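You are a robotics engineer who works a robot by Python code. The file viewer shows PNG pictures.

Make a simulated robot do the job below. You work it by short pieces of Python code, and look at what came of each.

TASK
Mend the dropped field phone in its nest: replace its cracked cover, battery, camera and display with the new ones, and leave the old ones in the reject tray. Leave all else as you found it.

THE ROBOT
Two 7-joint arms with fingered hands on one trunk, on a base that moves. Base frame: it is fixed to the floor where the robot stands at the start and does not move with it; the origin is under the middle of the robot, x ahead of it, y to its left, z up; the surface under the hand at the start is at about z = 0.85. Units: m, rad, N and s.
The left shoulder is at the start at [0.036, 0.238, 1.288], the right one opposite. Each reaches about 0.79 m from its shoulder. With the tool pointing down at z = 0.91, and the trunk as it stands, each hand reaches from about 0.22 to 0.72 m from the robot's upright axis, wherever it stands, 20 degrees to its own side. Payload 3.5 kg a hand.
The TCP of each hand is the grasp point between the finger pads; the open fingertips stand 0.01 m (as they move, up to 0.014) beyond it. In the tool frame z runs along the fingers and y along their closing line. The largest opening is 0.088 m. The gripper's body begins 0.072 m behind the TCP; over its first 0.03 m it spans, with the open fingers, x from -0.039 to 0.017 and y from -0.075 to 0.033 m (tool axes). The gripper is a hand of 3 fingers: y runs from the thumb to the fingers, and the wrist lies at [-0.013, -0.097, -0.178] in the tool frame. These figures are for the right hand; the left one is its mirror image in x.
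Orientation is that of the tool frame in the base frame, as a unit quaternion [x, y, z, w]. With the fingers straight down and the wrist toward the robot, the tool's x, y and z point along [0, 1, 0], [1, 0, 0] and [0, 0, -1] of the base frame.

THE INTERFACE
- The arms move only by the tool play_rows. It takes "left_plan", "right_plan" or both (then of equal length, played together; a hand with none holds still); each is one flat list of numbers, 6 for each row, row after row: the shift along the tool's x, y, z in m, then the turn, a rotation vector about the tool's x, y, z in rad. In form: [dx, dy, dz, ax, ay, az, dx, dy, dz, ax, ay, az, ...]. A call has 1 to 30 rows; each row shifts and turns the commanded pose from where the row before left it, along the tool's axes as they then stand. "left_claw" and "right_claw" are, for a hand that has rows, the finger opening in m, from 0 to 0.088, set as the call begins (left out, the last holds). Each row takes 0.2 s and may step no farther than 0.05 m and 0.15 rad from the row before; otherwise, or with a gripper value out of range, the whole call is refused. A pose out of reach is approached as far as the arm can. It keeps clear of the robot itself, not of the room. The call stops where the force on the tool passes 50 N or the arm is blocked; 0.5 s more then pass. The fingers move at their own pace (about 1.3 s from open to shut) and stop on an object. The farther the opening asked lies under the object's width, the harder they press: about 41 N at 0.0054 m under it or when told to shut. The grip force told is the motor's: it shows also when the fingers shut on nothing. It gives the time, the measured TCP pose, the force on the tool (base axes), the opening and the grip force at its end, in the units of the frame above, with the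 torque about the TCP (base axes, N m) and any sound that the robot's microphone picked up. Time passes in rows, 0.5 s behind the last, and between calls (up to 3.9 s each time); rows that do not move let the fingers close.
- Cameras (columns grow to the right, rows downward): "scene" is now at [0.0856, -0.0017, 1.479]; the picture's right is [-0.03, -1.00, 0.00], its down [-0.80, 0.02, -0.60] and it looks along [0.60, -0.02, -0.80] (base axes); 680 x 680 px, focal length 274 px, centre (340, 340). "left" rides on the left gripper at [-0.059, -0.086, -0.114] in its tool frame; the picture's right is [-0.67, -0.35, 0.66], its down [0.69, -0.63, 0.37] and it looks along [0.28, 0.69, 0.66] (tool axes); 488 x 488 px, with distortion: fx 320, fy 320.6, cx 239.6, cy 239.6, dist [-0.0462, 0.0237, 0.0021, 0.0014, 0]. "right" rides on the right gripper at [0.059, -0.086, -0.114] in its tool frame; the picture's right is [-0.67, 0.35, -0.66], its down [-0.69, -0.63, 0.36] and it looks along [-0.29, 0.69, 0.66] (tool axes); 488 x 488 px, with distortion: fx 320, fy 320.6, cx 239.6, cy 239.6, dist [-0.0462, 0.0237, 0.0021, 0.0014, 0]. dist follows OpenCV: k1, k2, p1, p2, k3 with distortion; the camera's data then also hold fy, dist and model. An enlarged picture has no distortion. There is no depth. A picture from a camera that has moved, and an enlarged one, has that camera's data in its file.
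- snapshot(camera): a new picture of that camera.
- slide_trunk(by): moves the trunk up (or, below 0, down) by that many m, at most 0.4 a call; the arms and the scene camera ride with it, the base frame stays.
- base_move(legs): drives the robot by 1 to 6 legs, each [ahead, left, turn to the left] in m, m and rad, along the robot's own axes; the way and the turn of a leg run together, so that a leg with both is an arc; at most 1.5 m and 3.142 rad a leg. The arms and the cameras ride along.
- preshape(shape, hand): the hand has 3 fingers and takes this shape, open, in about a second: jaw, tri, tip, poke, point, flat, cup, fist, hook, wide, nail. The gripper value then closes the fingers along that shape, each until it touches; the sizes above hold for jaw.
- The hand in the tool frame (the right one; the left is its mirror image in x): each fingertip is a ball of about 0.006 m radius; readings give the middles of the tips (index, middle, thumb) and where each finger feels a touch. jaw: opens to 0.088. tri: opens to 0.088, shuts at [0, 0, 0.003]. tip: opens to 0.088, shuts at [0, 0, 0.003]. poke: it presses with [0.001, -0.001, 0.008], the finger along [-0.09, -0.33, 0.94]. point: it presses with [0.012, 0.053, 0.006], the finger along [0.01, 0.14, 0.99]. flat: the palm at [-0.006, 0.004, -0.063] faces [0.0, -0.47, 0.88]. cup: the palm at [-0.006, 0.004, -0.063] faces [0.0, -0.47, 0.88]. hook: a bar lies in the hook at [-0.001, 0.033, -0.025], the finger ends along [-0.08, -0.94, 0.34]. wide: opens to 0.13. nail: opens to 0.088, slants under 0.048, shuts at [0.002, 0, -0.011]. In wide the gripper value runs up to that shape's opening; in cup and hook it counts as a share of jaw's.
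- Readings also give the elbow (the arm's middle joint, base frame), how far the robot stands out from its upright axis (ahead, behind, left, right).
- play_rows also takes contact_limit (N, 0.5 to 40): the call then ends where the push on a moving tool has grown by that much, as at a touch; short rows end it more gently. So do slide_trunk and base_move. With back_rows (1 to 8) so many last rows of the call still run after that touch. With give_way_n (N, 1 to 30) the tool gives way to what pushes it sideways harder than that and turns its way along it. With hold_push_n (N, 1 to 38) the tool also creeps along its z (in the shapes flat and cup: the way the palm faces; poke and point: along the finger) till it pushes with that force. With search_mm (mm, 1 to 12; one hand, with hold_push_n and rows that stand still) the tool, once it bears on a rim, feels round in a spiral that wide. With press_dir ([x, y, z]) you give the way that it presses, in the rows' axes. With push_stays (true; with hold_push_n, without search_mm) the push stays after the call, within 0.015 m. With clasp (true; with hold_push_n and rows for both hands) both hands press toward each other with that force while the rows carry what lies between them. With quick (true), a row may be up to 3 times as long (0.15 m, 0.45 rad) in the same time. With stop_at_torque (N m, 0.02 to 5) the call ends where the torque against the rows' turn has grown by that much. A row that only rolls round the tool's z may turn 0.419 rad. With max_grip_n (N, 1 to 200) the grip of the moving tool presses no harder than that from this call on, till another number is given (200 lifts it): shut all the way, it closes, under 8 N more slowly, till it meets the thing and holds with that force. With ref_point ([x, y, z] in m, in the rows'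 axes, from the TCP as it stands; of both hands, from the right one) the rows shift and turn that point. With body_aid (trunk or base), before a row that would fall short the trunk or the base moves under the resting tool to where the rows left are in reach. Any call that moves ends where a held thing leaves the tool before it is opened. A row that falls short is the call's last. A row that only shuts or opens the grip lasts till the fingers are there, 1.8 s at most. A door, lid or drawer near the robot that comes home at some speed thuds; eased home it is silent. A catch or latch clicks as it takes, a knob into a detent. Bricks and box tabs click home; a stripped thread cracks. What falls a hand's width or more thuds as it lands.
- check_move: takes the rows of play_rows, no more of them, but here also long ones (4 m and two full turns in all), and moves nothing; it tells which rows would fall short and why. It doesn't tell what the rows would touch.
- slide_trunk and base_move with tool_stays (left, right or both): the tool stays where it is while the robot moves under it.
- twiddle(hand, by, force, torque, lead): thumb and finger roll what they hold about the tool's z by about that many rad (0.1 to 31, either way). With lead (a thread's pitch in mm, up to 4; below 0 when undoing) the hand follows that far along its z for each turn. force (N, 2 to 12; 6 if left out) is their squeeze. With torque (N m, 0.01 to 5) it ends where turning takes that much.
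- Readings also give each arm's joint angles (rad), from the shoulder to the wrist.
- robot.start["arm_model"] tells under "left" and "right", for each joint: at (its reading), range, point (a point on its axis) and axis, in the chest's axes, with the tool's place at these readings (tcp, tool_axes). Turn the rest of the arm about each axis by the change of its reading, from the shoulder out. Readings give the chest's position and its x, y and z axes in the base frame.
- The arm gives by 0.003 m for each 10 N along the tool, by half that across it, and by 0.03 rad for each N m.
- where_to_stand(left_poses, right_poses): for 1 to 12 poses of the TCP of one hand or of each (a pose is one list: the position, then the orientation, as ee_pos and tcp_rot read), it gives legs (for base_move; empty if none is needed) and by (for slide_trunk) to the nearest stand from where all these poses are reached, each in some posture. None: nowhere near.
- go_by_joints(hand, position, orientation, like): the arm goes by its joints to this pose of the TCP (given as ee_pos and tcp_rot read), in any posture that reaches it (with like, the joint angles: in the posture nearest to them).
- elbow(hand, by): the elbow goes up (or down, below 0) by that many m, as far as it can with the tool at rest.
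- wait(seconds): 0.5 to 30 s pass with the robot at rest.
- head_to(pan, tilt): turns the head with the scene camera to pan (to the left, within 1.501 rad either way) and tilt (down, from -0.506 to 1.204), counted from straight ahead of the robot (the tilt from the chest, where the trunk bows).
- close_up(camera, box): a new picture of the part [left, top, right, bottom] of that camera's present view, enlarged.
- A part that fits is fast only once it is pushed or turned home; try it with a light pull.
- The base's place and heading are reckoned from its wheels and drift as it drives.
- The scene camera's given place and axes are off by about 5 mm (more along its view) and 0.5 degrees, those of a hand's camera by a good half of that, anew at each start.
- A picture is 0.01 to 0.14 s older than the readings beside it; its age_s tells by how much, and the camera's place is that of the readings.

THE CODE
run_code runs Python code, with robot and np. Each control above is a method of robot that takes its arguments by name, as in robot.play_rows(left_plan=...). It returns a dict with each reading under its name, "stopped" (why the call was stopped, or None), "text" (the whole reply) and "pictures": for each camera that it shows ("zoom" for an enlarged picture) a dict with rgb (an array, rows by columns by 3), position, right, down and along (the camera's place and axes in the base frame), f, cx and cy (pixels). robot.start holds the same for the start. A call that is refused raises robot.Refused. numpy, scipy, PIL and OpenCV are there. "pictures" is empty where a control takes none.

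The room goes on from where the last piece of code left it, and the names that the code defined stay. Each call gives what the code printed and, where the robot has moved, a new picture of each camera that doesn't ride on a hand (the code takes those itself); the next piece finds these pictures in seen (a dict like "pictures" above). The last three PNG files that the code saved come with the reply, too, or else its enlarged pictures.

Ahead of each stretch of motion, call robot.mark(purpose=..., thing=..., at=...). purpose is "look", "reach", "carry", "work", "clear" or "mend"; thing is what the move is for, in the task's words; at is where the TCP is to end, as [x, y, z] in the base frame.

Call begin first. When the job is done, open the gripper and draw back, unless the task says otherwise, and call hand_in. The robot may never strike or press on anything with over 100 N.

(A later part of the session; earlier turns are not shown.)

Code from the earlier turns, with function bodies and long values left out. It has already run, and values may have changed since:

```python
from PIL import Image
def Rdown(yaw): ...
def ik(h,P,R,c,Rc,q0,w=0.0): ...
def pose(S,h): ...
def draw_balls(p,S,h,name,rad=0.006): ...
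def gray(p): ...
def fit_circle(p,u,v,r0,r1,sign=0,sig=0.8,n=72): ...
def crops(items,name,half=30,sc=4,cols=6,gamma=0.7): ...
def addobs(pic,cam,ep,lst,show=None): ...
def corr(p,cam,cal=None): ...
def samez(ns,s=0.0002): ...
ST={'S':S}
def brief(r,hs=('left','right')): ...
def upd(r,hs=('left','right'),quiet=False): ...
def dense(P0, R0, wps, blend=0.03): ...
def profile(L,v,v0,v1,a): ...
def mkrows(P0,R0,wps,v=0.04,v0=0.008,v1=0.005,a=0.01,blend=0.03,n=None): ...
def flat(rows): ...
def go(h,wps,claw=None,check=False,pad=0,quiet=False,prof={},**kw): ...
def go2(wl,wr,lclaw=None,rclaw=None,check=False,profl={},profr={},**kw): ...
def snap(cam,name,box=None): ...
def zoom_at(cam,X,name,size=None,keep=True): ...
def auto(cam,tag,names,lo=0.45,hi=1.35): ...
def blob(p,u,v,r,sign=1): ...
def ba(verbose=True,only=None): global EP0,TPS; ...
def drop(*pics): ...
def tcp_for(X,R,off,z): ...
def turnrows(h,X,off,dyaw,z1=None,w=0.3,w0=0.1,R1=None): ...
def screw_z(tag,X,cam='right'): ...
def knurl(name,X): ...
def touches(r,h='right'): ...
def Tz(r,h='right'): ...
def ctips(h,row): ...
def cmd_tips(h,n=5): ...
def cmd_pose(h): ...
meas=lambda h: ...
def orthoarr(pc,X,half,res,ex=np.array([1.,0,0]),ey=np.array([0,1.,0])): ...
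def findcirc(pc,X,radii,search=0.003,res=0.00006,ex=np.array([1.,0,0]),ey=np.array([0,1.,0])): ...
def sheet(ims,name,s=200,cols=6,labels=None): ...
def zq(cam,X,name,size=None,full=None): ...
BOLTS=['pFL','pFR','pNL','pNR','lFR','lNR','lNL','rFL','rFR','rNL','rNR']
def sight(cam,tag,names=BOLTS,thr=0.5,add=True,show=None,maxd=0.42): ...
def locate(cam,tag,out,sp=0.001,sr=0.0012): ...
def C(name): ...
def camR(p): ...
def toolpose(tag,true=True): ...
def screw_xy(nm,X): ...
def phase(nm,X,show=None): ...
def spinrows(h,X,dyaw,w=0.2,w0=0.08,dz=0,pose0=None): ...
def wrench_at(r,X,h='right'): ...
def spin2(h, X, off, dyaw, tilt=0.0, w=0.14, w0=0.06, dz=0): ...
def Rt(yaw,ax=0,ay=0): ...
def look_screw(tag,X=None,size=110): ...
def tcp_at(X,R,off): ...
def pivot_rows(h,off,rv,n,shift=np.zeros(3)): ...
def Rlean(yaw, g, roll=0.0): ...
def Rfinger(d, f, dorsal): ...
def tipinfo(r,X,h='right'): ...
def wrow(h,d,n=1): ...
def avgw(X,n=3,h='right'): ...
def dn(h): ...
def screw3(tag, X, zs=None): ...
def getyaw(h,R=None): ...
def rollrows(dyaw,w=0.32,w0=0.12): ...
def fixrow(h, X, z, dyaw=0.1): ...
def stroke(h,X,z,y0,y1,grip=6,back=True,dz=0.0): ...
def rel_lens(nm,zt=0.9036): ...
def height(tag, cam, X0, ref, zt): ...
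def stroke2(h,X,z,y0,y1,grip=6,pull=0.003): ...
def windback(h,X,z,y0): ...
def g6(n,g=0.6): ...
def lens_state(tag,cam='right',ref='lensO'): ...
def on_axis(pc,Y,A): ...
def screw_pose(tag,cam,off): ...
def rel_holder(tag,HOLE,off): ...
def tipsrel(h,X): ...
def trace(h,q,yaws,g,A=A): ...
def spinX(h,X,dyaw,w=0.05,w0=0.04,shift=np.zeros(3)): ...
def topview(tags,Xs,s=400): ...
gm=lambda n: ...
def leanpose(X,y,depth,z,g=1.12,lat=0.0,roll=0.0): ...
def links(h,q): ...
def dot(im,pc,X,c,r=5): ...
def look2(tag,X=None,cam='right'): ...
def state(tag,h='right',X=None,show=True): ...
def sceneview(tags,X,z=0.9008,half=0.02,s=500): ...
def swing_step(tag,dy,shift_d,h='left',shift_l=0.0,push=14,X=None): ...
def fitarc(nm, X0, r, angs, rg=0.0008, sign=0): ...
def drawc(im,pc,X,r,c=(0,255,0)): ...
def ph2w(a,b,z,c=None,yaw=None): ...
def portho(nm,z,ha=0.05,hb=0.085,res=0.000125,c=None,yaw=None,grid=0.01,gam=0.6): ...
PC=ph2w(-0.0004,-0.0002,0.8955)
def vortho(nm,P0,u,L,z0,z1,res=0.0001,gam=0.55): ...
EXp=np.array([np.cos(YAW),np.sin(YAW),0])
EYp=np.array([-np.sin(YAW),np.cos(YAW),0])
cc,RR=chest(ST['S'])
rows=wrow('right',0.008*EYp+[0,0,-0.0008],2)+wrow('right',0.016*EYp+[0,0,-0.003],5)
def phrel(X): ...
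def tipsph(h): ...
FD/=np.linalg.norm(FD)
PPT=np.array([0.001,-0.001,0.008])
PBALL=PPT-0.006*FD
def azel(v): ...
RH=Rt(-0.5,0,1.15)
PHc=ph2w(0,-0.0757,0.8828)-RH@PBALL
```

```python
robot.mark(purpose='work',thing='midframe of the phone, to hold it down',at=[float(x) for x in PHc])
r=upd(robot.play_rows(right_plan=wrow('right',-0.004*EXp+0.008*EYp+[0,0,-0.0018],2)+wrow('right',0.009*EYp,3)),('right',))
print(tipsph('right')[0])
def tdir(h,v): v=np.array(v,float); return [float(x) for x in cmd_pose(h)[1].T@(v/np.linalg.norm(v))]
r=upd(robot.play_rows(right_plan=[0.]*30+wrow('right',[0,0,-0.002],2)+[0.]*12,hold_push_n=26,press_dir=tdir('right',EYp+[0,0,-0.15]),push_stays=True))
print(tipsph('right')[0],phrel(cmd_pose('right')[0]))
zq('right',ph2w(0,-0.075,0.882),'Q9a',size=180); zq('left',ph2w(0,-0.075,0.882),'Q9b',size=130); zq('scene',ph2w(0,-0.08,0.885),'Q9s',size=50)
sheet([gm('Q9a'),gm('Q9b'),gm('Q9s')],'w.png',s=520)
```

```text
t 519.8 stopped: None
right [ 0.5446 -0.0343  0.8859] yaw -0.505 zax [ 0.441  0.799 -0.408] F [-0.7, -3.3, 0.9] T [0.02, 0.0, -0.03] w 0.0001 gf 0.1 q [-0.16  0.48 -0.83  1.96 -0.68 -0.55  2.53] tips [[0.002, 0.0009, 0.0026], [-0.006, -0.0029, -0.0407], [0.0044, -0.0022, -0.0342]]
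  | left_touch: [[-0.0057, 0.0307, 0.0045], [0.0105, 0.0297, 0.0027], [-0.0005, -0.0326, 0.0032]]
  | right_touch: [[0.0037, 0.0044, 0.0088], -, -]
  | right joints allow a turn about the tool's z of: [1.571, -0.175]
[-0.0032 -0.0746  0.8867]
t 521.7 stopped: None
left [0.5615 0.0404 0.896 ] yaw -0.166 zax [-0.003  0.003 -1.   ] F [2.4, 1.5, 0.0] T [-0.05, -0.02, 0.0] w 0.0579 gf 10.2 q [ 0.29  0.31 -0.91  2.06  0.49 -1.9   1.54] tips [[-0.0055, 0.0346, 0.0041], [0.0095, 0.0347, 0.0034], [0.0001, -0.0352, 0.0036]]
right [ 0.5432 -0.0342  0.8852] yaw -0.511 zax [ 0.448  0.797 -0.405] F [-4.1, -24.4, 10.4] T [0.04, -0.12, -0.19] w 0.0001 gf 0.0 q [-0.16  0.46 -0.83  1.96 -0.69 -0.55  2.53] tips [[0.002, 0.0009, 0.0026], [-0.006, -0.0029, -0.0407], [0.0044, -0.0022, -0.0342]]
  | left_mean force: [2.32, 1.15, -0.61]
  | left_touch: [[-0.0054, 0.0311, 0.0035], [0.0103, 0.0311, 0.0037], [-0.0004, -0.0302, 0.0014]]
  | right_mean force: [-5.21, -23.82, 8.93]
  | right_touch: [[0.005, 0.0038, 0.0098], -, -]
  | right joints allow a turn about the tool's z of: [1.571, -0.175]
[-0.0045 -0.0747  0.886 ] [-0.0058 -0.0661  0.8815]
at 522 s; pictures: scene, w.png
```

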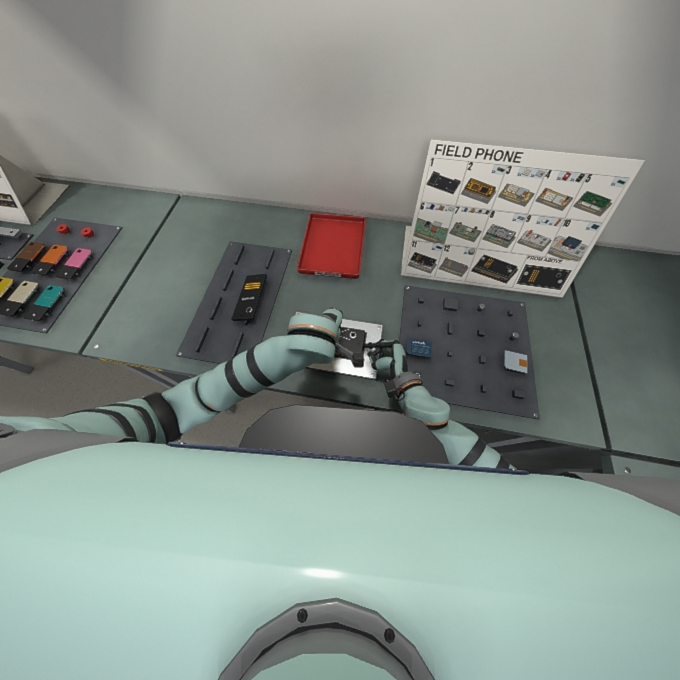

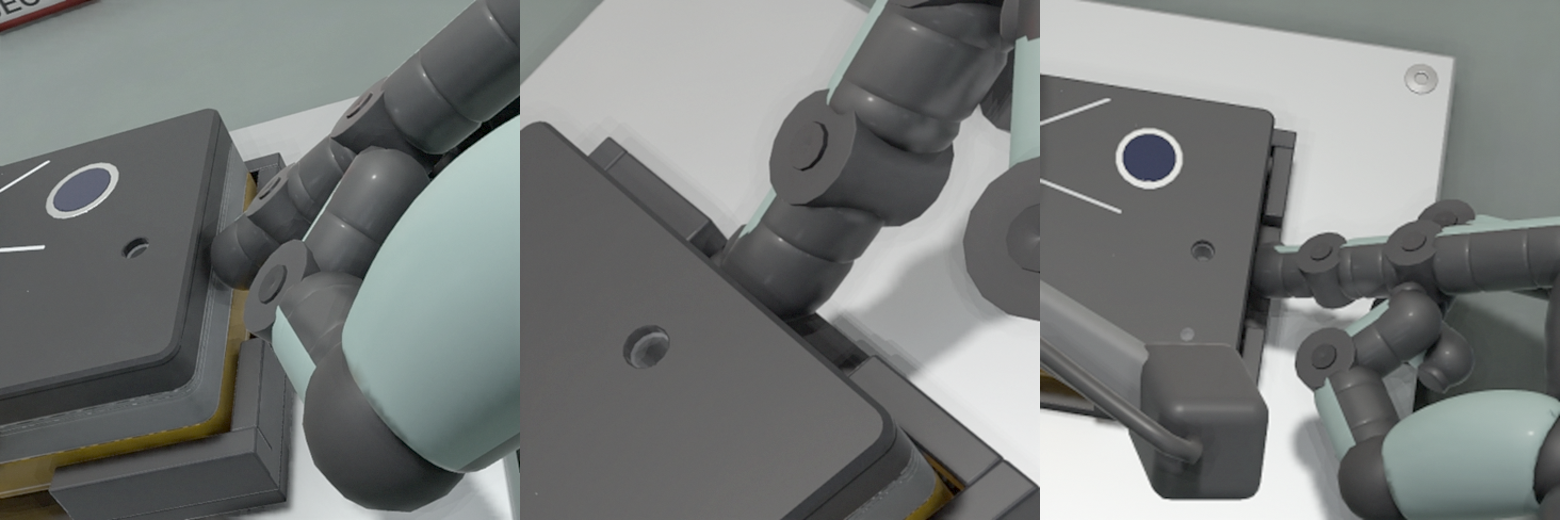

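```python
r=upd(robot.play_rows(right_plan=wrow('right',[0,0,-0.0045],3)+[0.]*18,hold_push_n=27,press_dir=tdir('right',EYp+[0,0,-0.1]),push_stays=True))
def touchph(h):
    P,R=meas(h); return [None if t is None else phrel(P+R@np.array(t)).round(4) for t in ST['S'].get(h+'_touch',[])]
print(tipsph('right')[0],touchph('right'),phrel(cmd_pose('right')[0]))
zq('right',ph2w(0,-0.072,0.882),'Q10a',size=110)
sheet([gm('Q10a'),vortho('Q10a',ph2w(-0.03,-0.0692,0),EXp,0.06,0.85,0.91)],'w.png',s=520)
```

```text
t 523.1 stopped: None
left [0.5615 0.0402 0.8961] yaw -0.169 zax [ 0.     0.003 -1.   ] F [2.0, 2.0, -0.5] T [0.02, -0.02, 0.0] w 0.0581 gf 10.0 q [ 0.29  0.31 -0.91  2.06  0.49 -1.9   1.54] tips [[-0.0055, 0.0346, 0.0041], [0.01, 0.0353, 0.0034], [0.0001, -0.0352, 0.0036]]
right [ 0.5429 -0.0331  0.88  ] yaw -0.511 zax [ 0.447  0.796 -0.407] F [-5.5, -26.9, 8.4] T [0.05, -0.03, -0.15] w 0.0001 gf 0.1 q [-0.17  0.45 -0.82  1.94 -0.71 -0.53  2.53] tips [[0.0017, 0.0, 0.0022], [-0.006, -0.0029, -0.0407], [0.0052, -0.003, -0.0341]]
  | left_mean force: [1.88, 1.91, -0.5]
  | left_touch: [[-0.0047, 0.0315, 0.0045], [0.0092, 0.0302, 0.0044], [0.0005, -0.0311, 0.0025]]
  | right_mean force: [-4.8, -24.0, 7.65]
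  | right_touch: [[0.0035, 0.0033, 0.009], -, -]
  | right joints allow a turn about the tool's z of: [1.571, -0.175]
[-0.006  -0.0738  0.8807] [array([-0.0006, -0.0684,  0.8795]), None, None] [-0.0058 -0.066   0.8769]
at 523 s; pictures: scene, w.png
```

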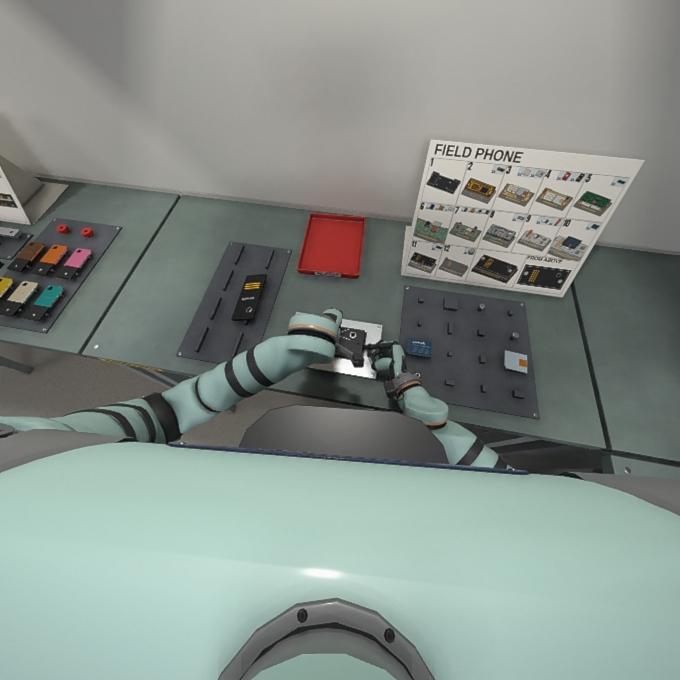

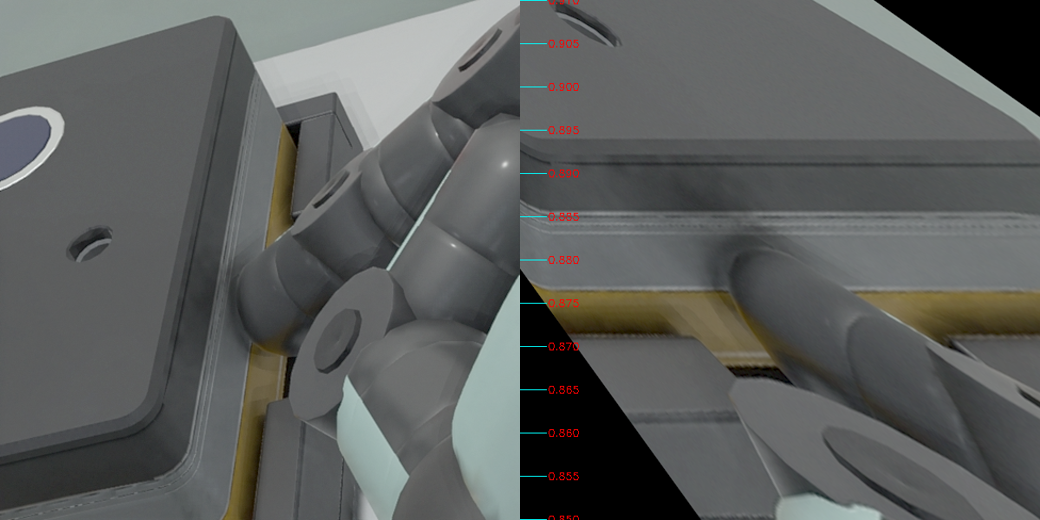

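```python
robot.mark(purpose='work',thing='cracked cover',at=[float(PC[0]),float(PC[1]),0.9015])
r=upd(robot.play_rows(left_plan=[0.]*12+wrow('left',[-0.0005,-0.0005,0.005],4)+[0.]*12,max_grip_n=28))
print(tipsph('left'),touchph('left'),r.get('sound'))
zq('left',ph2w(-0.03,-0.035,0.885),'Q11',size=150); zq('right',ph2w(-0.03,0.0,0.882),'Q11a',size=170); sheet([gm('Q11'),gm('Q11a')],'w.png',s=600)
```

```text
t 524.8 stopped: None
left [0.5618 0.0411 0.8975] yaw -0.169 zax [-0.007  0.005 -1.   ] F [1.8, -0.9, -7.4] T [0.0, 0.06, -0.08] w 0.0491 gf 28.3 q [ 0.29  0.31 -0.9   2.07  0.5  -1.91  1.54] tips [[-0.0052, 0.0345, 0.0029], [0.0105, 0.0337, 0.0028], [-0.0006, -0.0346, 0.0036]]
right [ 0.5427 -0.0331  0.8796] yaw -0.512 zax [ 0.447  0.795 -0.409] F [-6.6, -25.1, 6.6] T [0.02, -0.09, -0.16] w 0.0001 gf 0.1 q [-0.17  0.45 -0.82  1.94 -0.71 -0.54  2.53] tips [[0.0025, 0.0007, 0.003], [-0.006, -0.0029, -0.0407], [0.0052, -0.003, -0.0341]]
  | left_mean force: [2.51, -0.45, -8.64]
  | left_touch: [[-0.0049, 0.0307, 0.0034], [0.0096, 0.0306, 0.0025], [-0.0007, -0.0308, 0.0022]]
  | right_mean force: [-6.51, -25.21, 6.86]
  | right_touch: [[0.0043, 0.0035, 0.0094], -, -]
  | left joints allow a turn about the tool's z of: [5.585, -0.698]
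[[ 0.0339 -0.0053  0.8943]
 [ 0.0331  0.0104  0.8945]
 [-0.0352 -0.0006  0.8942]] [array([ 0.0301, -0.005 ,  0.8939]), array([0.03  , 0.0095, 0.8948]), array([-0.0314, -0.0007,  0.8955])] None
at 525 s; pictures: scene, w.png
```

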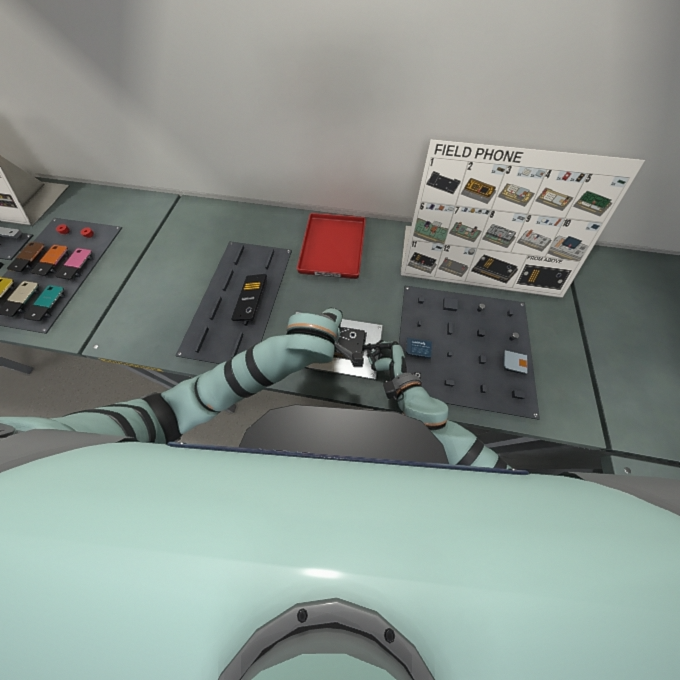

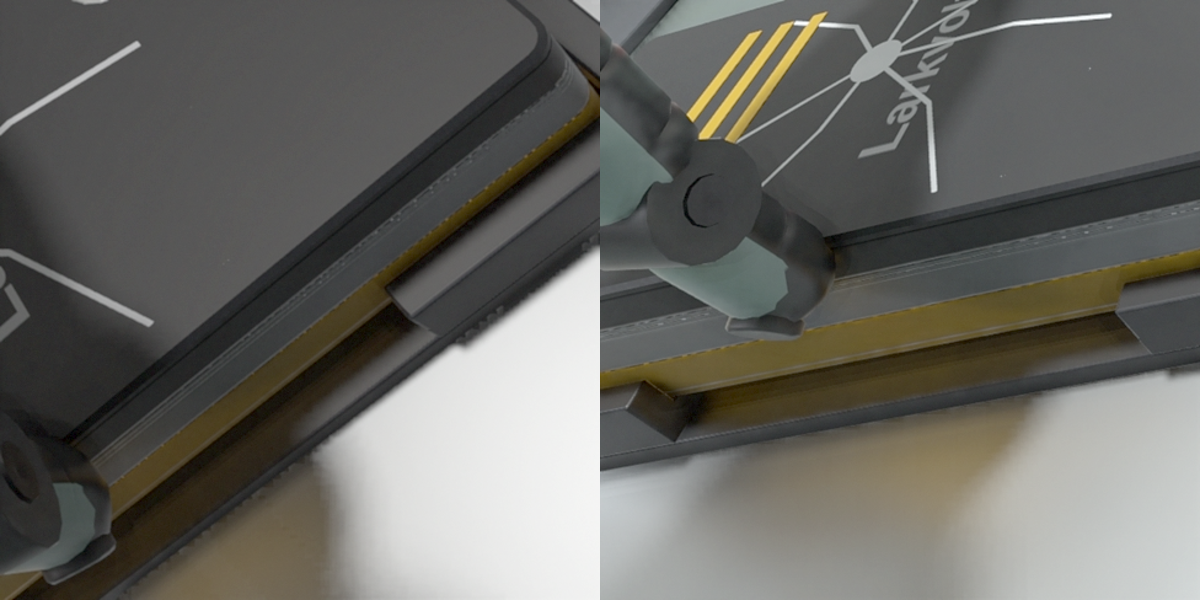

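```python
print(cmd_pose('left')[0])
r=upd(robot.play_rows(left_plan=wrow('left',[-0.0008,0,-0.003],1)+wrow('left',[0,0,-0.004],2)+[0.]*6,max_grip_n=3),('left',))
print(tipsph('left'))
r=upd(robot.play_rows(right_plan=[0.]*18+wrow('right',[0,0,-0.0012],1)+[0.]*6,hold_push_n=35,press_dir=tdir('right',EYp+[0,0,-0.1]),push_stays=True),('right',))
print(touchph('right'))
r=upd(robot.play_rows(left_plan=[0.]*18+wrow('left',[0,0,0.008],6)+[0.]*12,max_grip_n=200))
print(tipsph('left'),touchph('left'),touchph('right'))
zq('left',ph2w(-0.03,-0.035,0.885),'Q12',size=150); zq('right',ph2w(-0.03,0.0,0.882),'Q12a',size=170); sheet([gm('Q12'),gm('Q12a')],'w.png',s=600)
```

```text
[0.5627 0.0402 0.9   ]
t 526.1 stopped: None
left [0.5614 0.0381 0.895 ] yaw -0.166 zax [ 0.002  0.004 -1.   ] F [3.5, 0.4, 3.0] T [0.02, -0.04, 0.02] w 0.0564 gf 3.3 q [ 0.29  0.31 -0.91  2.06  0.48 -1.89  1.54] tips [[-0.0048, 0.0354, 0.0029], [0.0098, 0.0358, 0.0032], [-0.0001, -0.0352, 0.002]]
  | left_touch: [[-0.0048, 0.0319, 0.0032], [0.0098, 0.0318, 0.0038], [0.0002, -0.0305, 0.0016]]
  | right_touch: [[0.0033, 0.0044, 0.0095], -, -]
  | left joints allow a turn about the tool's z of: [5.585, -0.698]
[[ 0.0349 -0.0079  0.8921]
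 [ 0.0353  0.0067  0.8919]
 [-0.0357 -0.0032  0.893 ]]
t 527.5 stopped: None
right [ 0.5436 -0.0343  0.8796] yaw -0.515 zax [ 0.451  0.793 -0.408] F [-5.8, -32.0, 10.4] T [0.03, -0.06, -0.22] w 0.0001 gf 0.0 q [-0.17  0.44 -0.82  1.93 -0.72 -0.54  2.53] tips [[0.0012, 0.0001, 0.0032], [-0.006, -0.0029, -0.0407], [0.0052, -0.003, -0.0341]]
  | left_touch: [[-0.0048, 0.032, 0.003], [0.0094, 0.0329, 0.0028], [0.0, -0.0297, 0.0026]]
  | right_touch: [[0.0042, 0.0042, 0.0082], -, -]
  | right joints allow a turn about the tool's z of: [1.571, -0.175]
[array([ 0.001 , -0.0702,  0.8801]), None, None]
t 530.1 stopped: None
left [0.5613 0.038  0.9023] yaw -0.164 zax [-0.002  0.006 -1.   ] F [3.5, 4.8, -1.4] T [-0.01, 0.03, -0.13] w 0.0414 gf 41.1 q [ 0.28  0.3  -0.9   2.08  0.5  -1.93  1.53] tips [[-0.0065, 0.0343, 0.0029], [0.0091, 0.0345, 0.0033], [-0.0005, -0.0324, 0.003]]
right [ 0.5445 -0.0342  0.8792] yaw -0.517 zax [ 0.453  0.793 -0.409] F [-4.0, -34.6, 10.0] T [0.11, -0.06, -0.23] w 0.0001 gf 0.2 q [-0.17  0.44 -0.82  1.93 -0.72 -0.53  2.53] tips [[0.0013, -0.0012, 0.0025], [-0.006, -0.0029, -0.0407], [0.0052, -0.003, -0.0341]]
  | left_mean force: [4.14, 5.62, -2.14]
  | left_touch: [[-0.0071, 0.0315, 0.003], [0.0094, 0.0305, 0.0026], [-0.0005, -0.031, 0.0032]]
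  | right_mean force: [-3.61, -34.23, 10.67]
  | right_touch: [[0.0045, 0.0026, 0.0078], -, -]
  | left joints allow a turn about the tool's z of: [5.585, -0.698]
  | heard: pop
[[ 0.0338 -0.0096  0.8993]
 [ 0.0339  0.006   0.8989]
 [-0.033  -0.0037  0.8994]] [array([ 0.031 , -0.0102,  0.8992]), array([0.0299, 0.0063, 0.8997]), array([-0.0316, -0.0037,  0.8992])] [array([ 0.0003, -0.0697,  0.8801]), None, None]
at 530 s; pictures: scene, w.png
```

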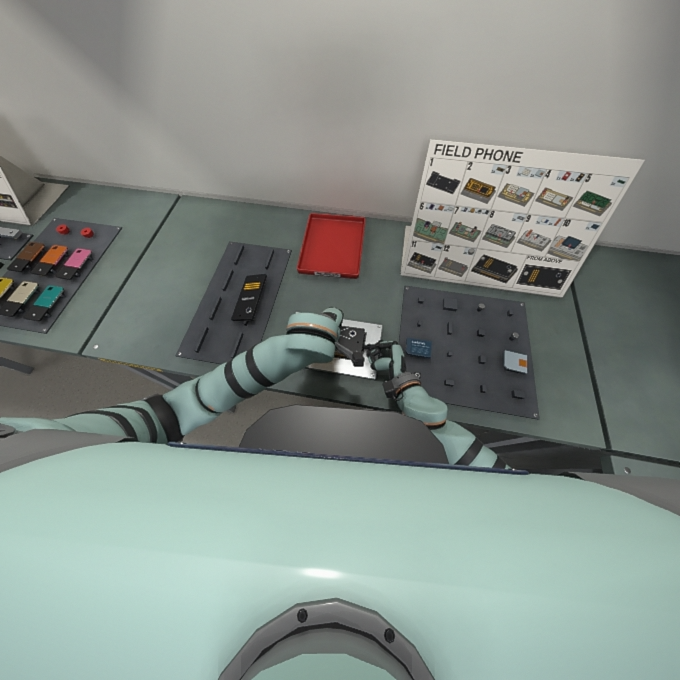

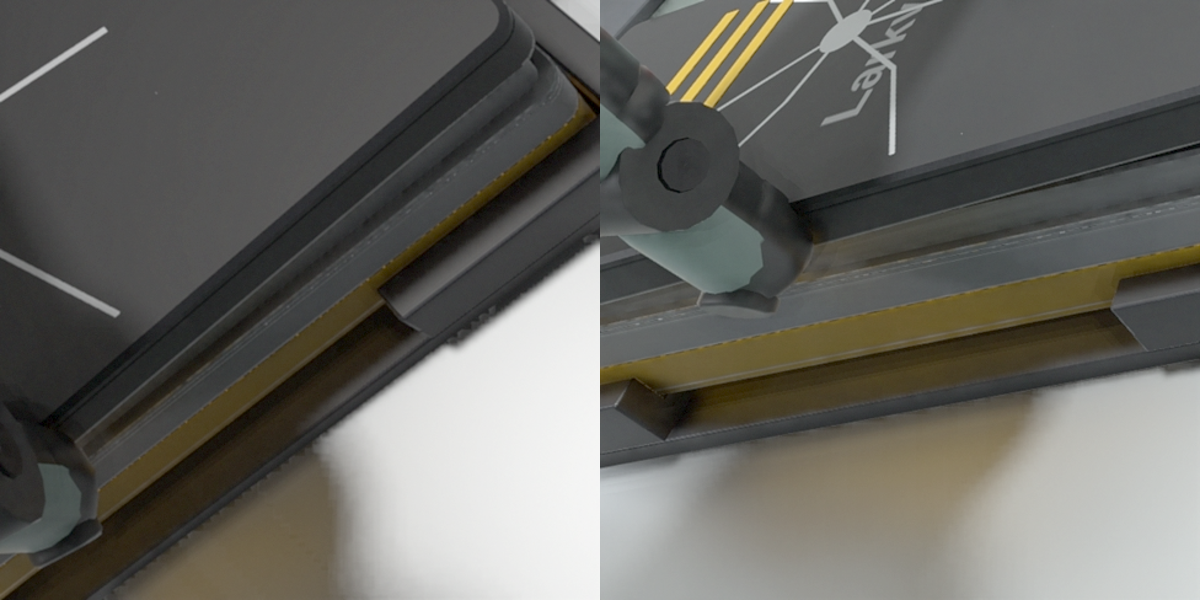

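```python
robot.mark(purpose='carry',thing='cracked cover',at=[float(PC[0]),float(PC[1]),0.918])
r=upd(robot.play_rows(left_plan=wrow('left',[0.0018,0.003,0.002],1)+wrow('left',[0,0,0.015],4)+[0.]*12,max_grip_n=14))
print(tipsph('left'))
zq('left',ph2w(-0.03,-0.035,0.885),'Q13',size=220); zq('right',ph2w(-0.02,0.0,0.89),'Q13a',size=280); sheet([gm('Q13'),gm('Q13a')],'w.png',s=600)
zq('scene',[0.88,0.05,0.855],'Q13t',size=100)
```

```text
t 532.8 stopped: None
left [0.5648 0.045  0.9185] yaw -0.167 zax [ 0.     0.006 -1.   ] F [0.8, 0.3, 0.2] T [0.01, -0.02, 0.01] w 0.0555 gf 13.8 q [ 0.28  0.29 -0.85  2.12  0.55 -1.98  1.51] tips [[-0.0043, 0.0328, 0.0027], [0.0089, 0.0331, 0.003], [0.0006, -0.0356, 0.003]]
right [ 0.5427 -0.0325  0.8785] yaw -0.515 zax [ 0.451  0.793 -0.408] F [-11.0, -31.8, 9.5] T [0.05, -0.07, -0.26] w 0.0001 gf 0.0 q [-0.17  0.44 -0.82  1.93 -0.72 -0.54  2.53] tips [[0.0004, 0.0031, 0.0037], [-0.006, -0.0029, -0.0407], [0.0052, -0.003, -0.0341]]
  | left_mean force: [-0.02, 0.28, -0.26]
  | left_touch: [[-0.003, 0.0296, 0.003], [0.0088, 0.0297, 0.0035], [0.0009, -0.0311, 0.0028]]
  | right_mean force: [-9.67, -31.68, 10.63]
  | right_touch: [[0.0032, 0.0062, 0.0092], -, -]
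  | left joints allow a turn about the tool's z of: [5.585, -0.698]
[[ 0.0345 -0.      0.9158]
 [ 0.0349  0.0132  0.9155]
 [-0.0339  0.0049  0.9155]]
at 533 s; pictures: scene, w.png
```

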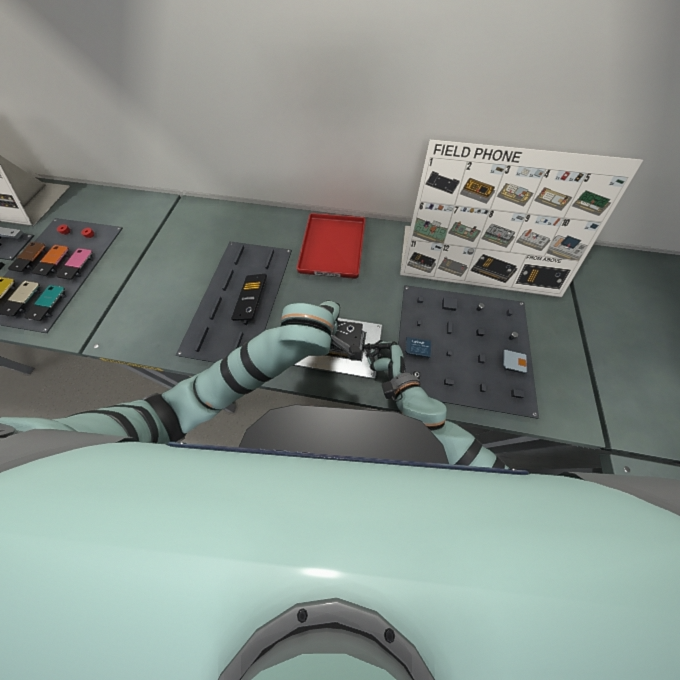

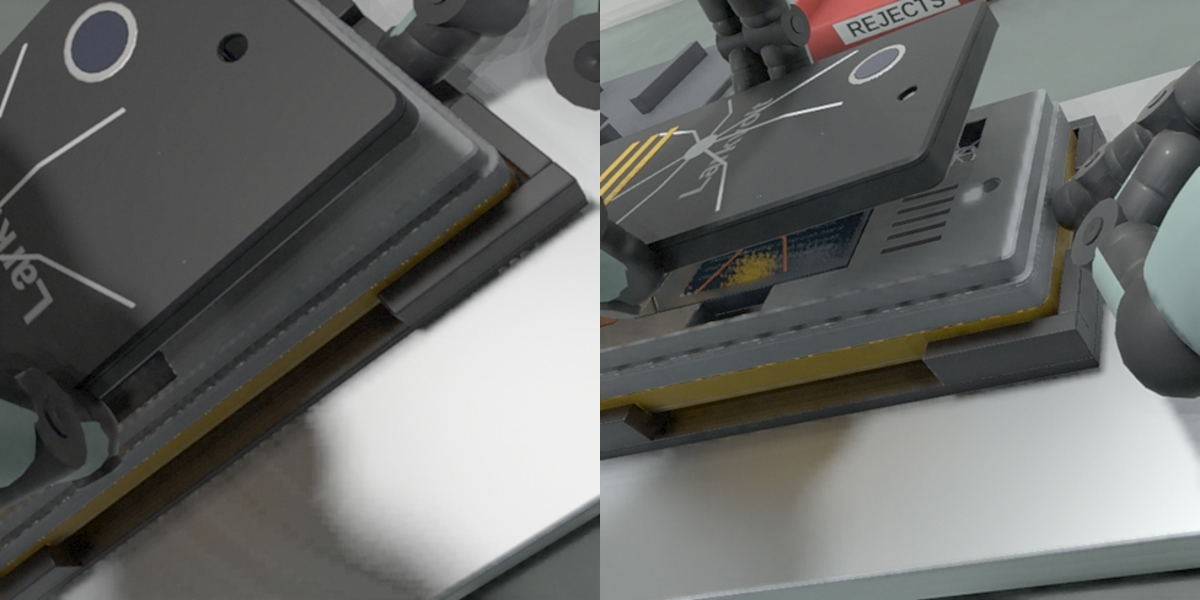

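```python
o=sight('scene','Q14',BOLTS,add=False); print([(x[1],x[4].round(1)) for x in o]); locate('scene','Q14',o)
zq('scene',[0.88,0.05,0.855],'Q13t',size=100)
TC=np.array([0.886,0.057,0.853]); TY=-0.11
Image.fromarray(np.hstack([portho('Q13t',0.867,0.125,0.1,0.0003,TC,TY,0.02),portho('Q13t',0.8525,0.125,0.1,0.0003,TC,TY,0.02)])).save('w.png')
for x,ax in [(0.86,0),(0.87,0),(0.88,0),(0.885,0.1),(0.895,0.15),(0.885,-0.1),(0.895,-0.15)]:
    P=np.array([x,0.057-(x-0.886)*0.11,0.863]); R=Rt(TY,ax,0); rows=mkrows(*cmd_pose('left'),[(np.array([0.7,0.06,0.93]),Rdown(TY)),(P+[-0.01,0,0.03],R),(P,R)])
    print(x,ax,R[:,2].round(2),robot.check_move(left_plan=flat(rows))['text'][:150].replace('\n',' '))
```

```text
[('pFR', array([-0.1,  0.2])), ('lFR', array([-0.2,  0.1])), ('lNL', array([-0.1,  0.2])), ('rFL', array([0.2, 0.2])), ('rFR', array([0. , 0.2])), ('rNR', array([ 0.1, -0.1]))]
Q14 used ['pFR', 'lFR', 'lNL', 'rFL', 'rFR', 'rNR'] cam shift mm [-0.07 -0.11 -0.09] rot [0.2 0.1 0.2] res 0.3
0.86 0 [ 0.  0. -1.] every row is in reach left fingertips at the last pose, as now bent (base frame): [[0.892, 0.052, 0.86], [0.894, 0.065, 0.86], [0.824, 0.065, 0.86]]
0.87 0 [ 0.  0. -1.] every row is in reach left fingertips at the last pose, as now bent (base frame): [[0.902, 0.051, 0.86], [0.904, 0.064, 0.86], [0.834, 0.064, 0.86]]
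0.88 0 [ 0.  0. -1.] left hand would fall short: row 12, 13 (row 12: the arm is stretched; short by 0.009 m and 0.0 rad; the last pose is in reach with the trunk moved by 
0.885 0.1 [-0.1   0.01 -1.  ] left hand would fall short: row 11, 12, 13 (row 11: the arm is stretched; short by 0.019 m and 0.0 rad; the last pose is in reach with the trunk moved
0.895 0.15 [-0.15  0.02 -0.99] left hand would fall short: row 10, 11, 12, 13 (row 10: the arm is stretched; short by 0.013 m and 0.017 rad; the last pose is in reach with the trunk
0.885 -0.1 [ 0.1  -0.01 -1.  ] left hand would fall short: row 13 (row 13: the arm is stretched; short by 0.004 m and 0.0 rad; the last pose is in reach with the trunk moved by -0.1
0.895 -0.15 [ 0.15 -0.02 -0.99] left hand would fall short: row 12, 13 (row 12: the arm is stretched; short by 0.006 m and 0.0 rad; the last pose is in reach with the trunk moved by
at 533 s; pictures: scene, w.png
```

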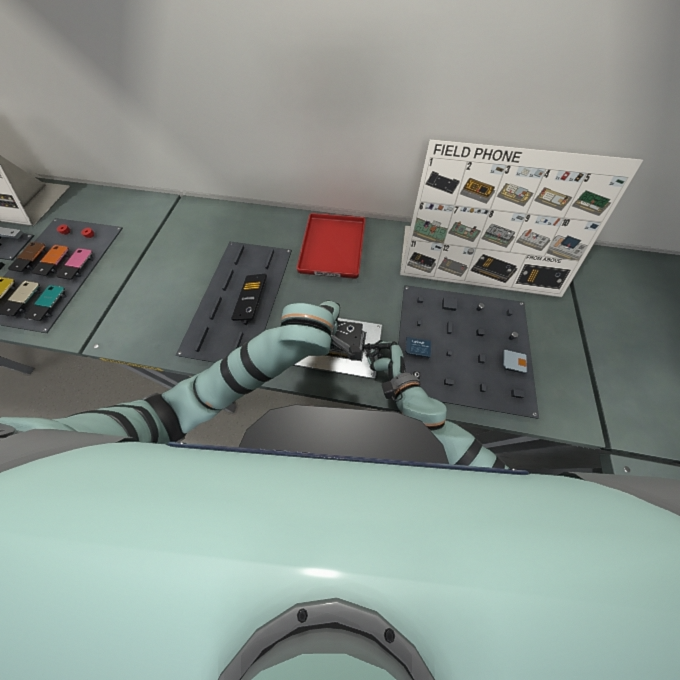

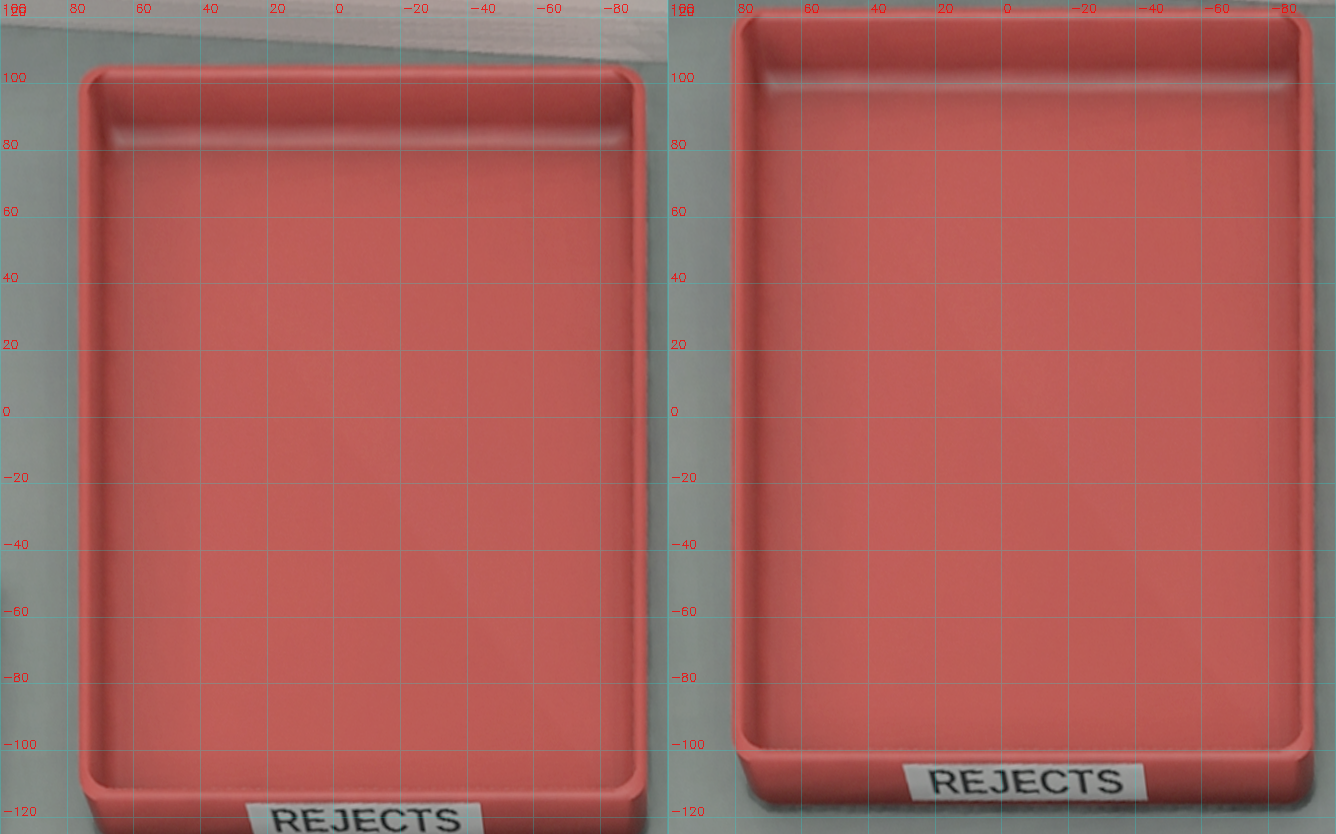

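```python
def tr2w(a,b,z): return ph2w(a,b,z,TC,TY)
PT=tr2w(-0.019,-0.011,0.8665)
robot.mark(purpose='carry',thing='cracked cover',at=[float(x) for x in PT-[0,0,0.004]])
wl=[(np.array([0.70,0.05,0.935]),Rdown(-0.14)),(PT+[-0.004,0,0.03],Rdown(TY)),(PT,Rdown(TY))]
a=mkrows(*cmd_pose('left'),wl,blend=0.02); n=len(a)
P0,R0=cmd_pose('right'); print(phrel(P0)); PW=ph2w(-0.003,-0.080,0.881)
b=np.vstack([np.array(wrow('right',PW-P0,4)).reshape(-1,6),np.zeros((n-4,6))])
print(n,robot.check_move(left_plan=flat(a),right_plan=flat(b))['text'][:200])
r=upd(robot.play_rows(left_plan=flat(a),right_plan=flat(b)))
r=upd(robot.play_rows(left_plan=wrow('left',[0,0,-0.007],3),contact_limit=2),('left',))
zq('left',tr2w(-0.019,-0.05,0.86),'R1',size=300)
o=sight('scene','R2',BOLTS,add=False); locate('scene','R2',o); zq('scene',PC,'R2p',size=84)
sheet([gm('R1'),gm('R2p')],'w.png',s=680)
```

```text
[-0.0058 -0.0611  0.8752]
12 every row is in reach
left fingertips at the last pose, as now bent (base frame): [[0.898, 0.04, 0.863], [0.899, 0.053, 0.863], [0.83, 0.053, 0.863]]
right fingertips at the last pose, as now bent (ba
t 535.9 stopped: None
left [0.8695 0.0517 0.8651] yaw -0.106 zax [-0.001  0.001 -1.   ] F [0.6, 0.3, 0.1] T [0.02, 0.03, 0.0] w 0.0554 gf 14.1 q [ 1.14  0.02 -0.74  0.29  0.67 -0.77  0.78] tips [[-0.0043, 0.0328, 0.0027], [0.0089, 0.0331, 0.003], [-0.0006, -0.0364, 0.0025]]
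right [ 0.5473 -0.0371  0.8804] yaw -0.500 zax [ 0.436  0.802 -0.408] F [-0.2, 0.3, 0.1] T [0.02, -0.02, 0.01] w 0.0001 gf 0.1 q [-0.16  0.48 -0.81  1.95 -0.68 -0.52  2.53] tips [[0.0024, 0.001, 0.0027], [-0.006, -0.0029, -0.0407], [0.0052, -0.003, -0.0341]]
  | left_touch: [[-0.0033, 0.0304, 0.0029], [0.009, 0.0292, 0.0029], [0.0001, -0.0318, 0.0028]]
  | left joints allow a turn about the tool's z of: [0.175, 0.0]
  | right joints allow a turn about the tool's z of: [1.571, -0.175]
t 536.8 stopped: stopped in row 2 (left hand): the force on the tool changed by as much as was asked; the commanded pose now lies on the row's line, as far along as the tool got
left [0.8694 0.052  0.8647] yaw -0.106 zax [-0.001  0.004 -1.   ] F [0.4, -0.4, -0.1] T [0.0, 0.0, -0.02] w 0.0554 gf 14.2 q [ 1.14  0.01 -0.71  0.27  0.65 -0.76  0.77] tips [[-0.0043, 0.0328, 0.0027], [0.0089, 0.0331, 0.003], [-0.0006, -0.0364, 0.0025]]
  | left_touch: [[-0.0034, 0.0302, 0.003], [0.008, 0.0294, 0.0039], [-0.0002, -0.0318, 0.003]]
  | left joints allow a turn about the tool's z of: [0.175, 0.0]
  | stopped in row 2 (left hand): the force on the tool changed by as much as was asked; the commanded pose now lies on the row's line, as far along as the tool got
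R2 used ['pFR', 'pNL', 'pNR', 'lNR', 'rFL', 'rFR', 'rNR'] cam shift mm [ 0.02 -0.1  -0.13] rot [0.2 0.1 0.1] res 0.3
at 537 s; pictures: scene, w.png
```

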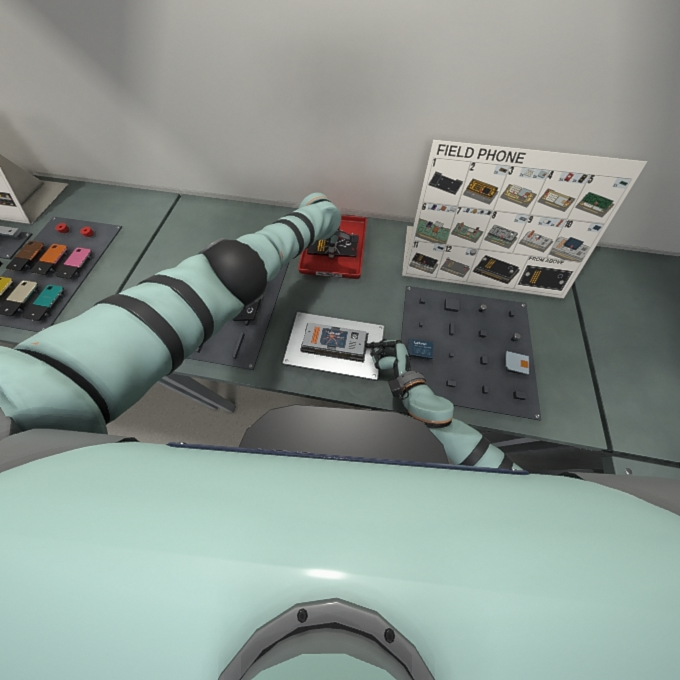

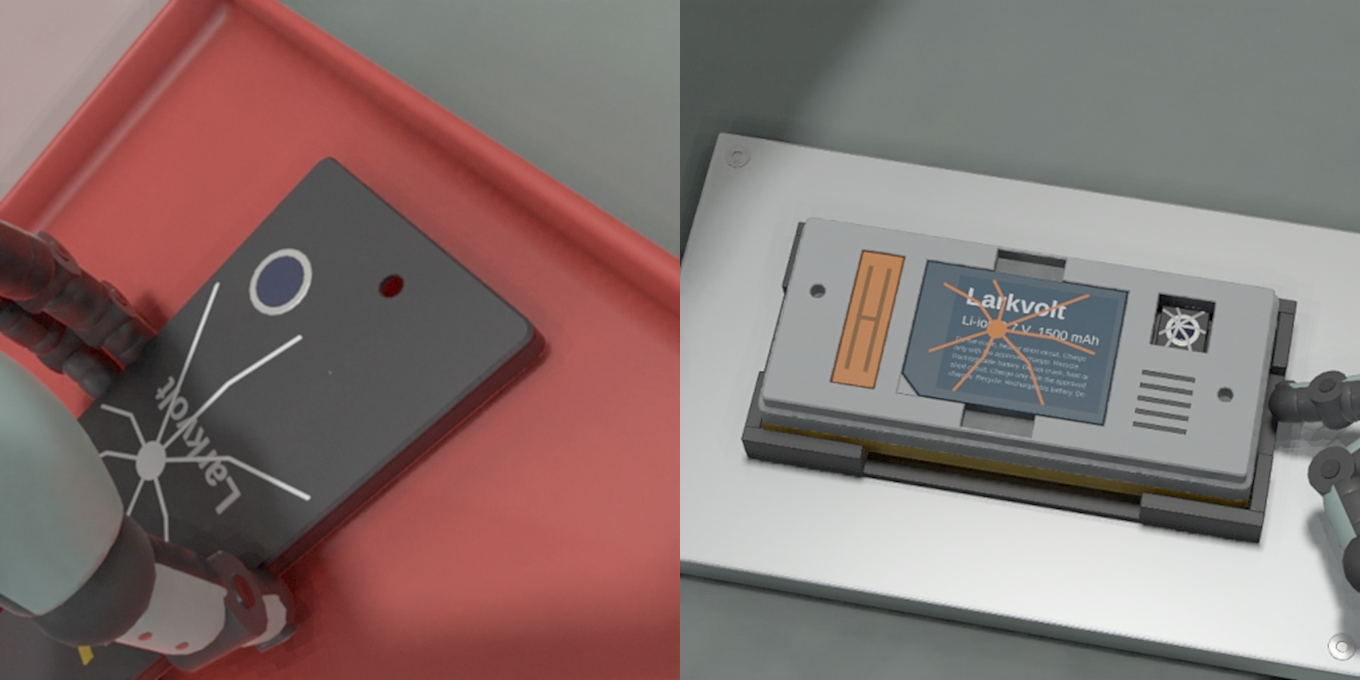

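```python
zq('scene',ph2w(0,0.004,0.893),'R3',size=42)
zq('right',ph2w(0,0.004,0.893),'R4',size=150)
o=sight('right','R5',BOLTS,add=False); locate('right','R5',o)
Image.fromarray(portho('R2p',0.893,0.04,0.08,0.000125)).save('w.png')
sheet([gm('R3'),gm('R4')],'w2.png',s=800)
```

```text
R5 used ['pNR', 'rFL'] cam shift mm [-1.22  0.2   0.22] rot [ 0.  -0.2 -0.2] res 0.2
at 537 s; pictures: w.png, w2.png
```

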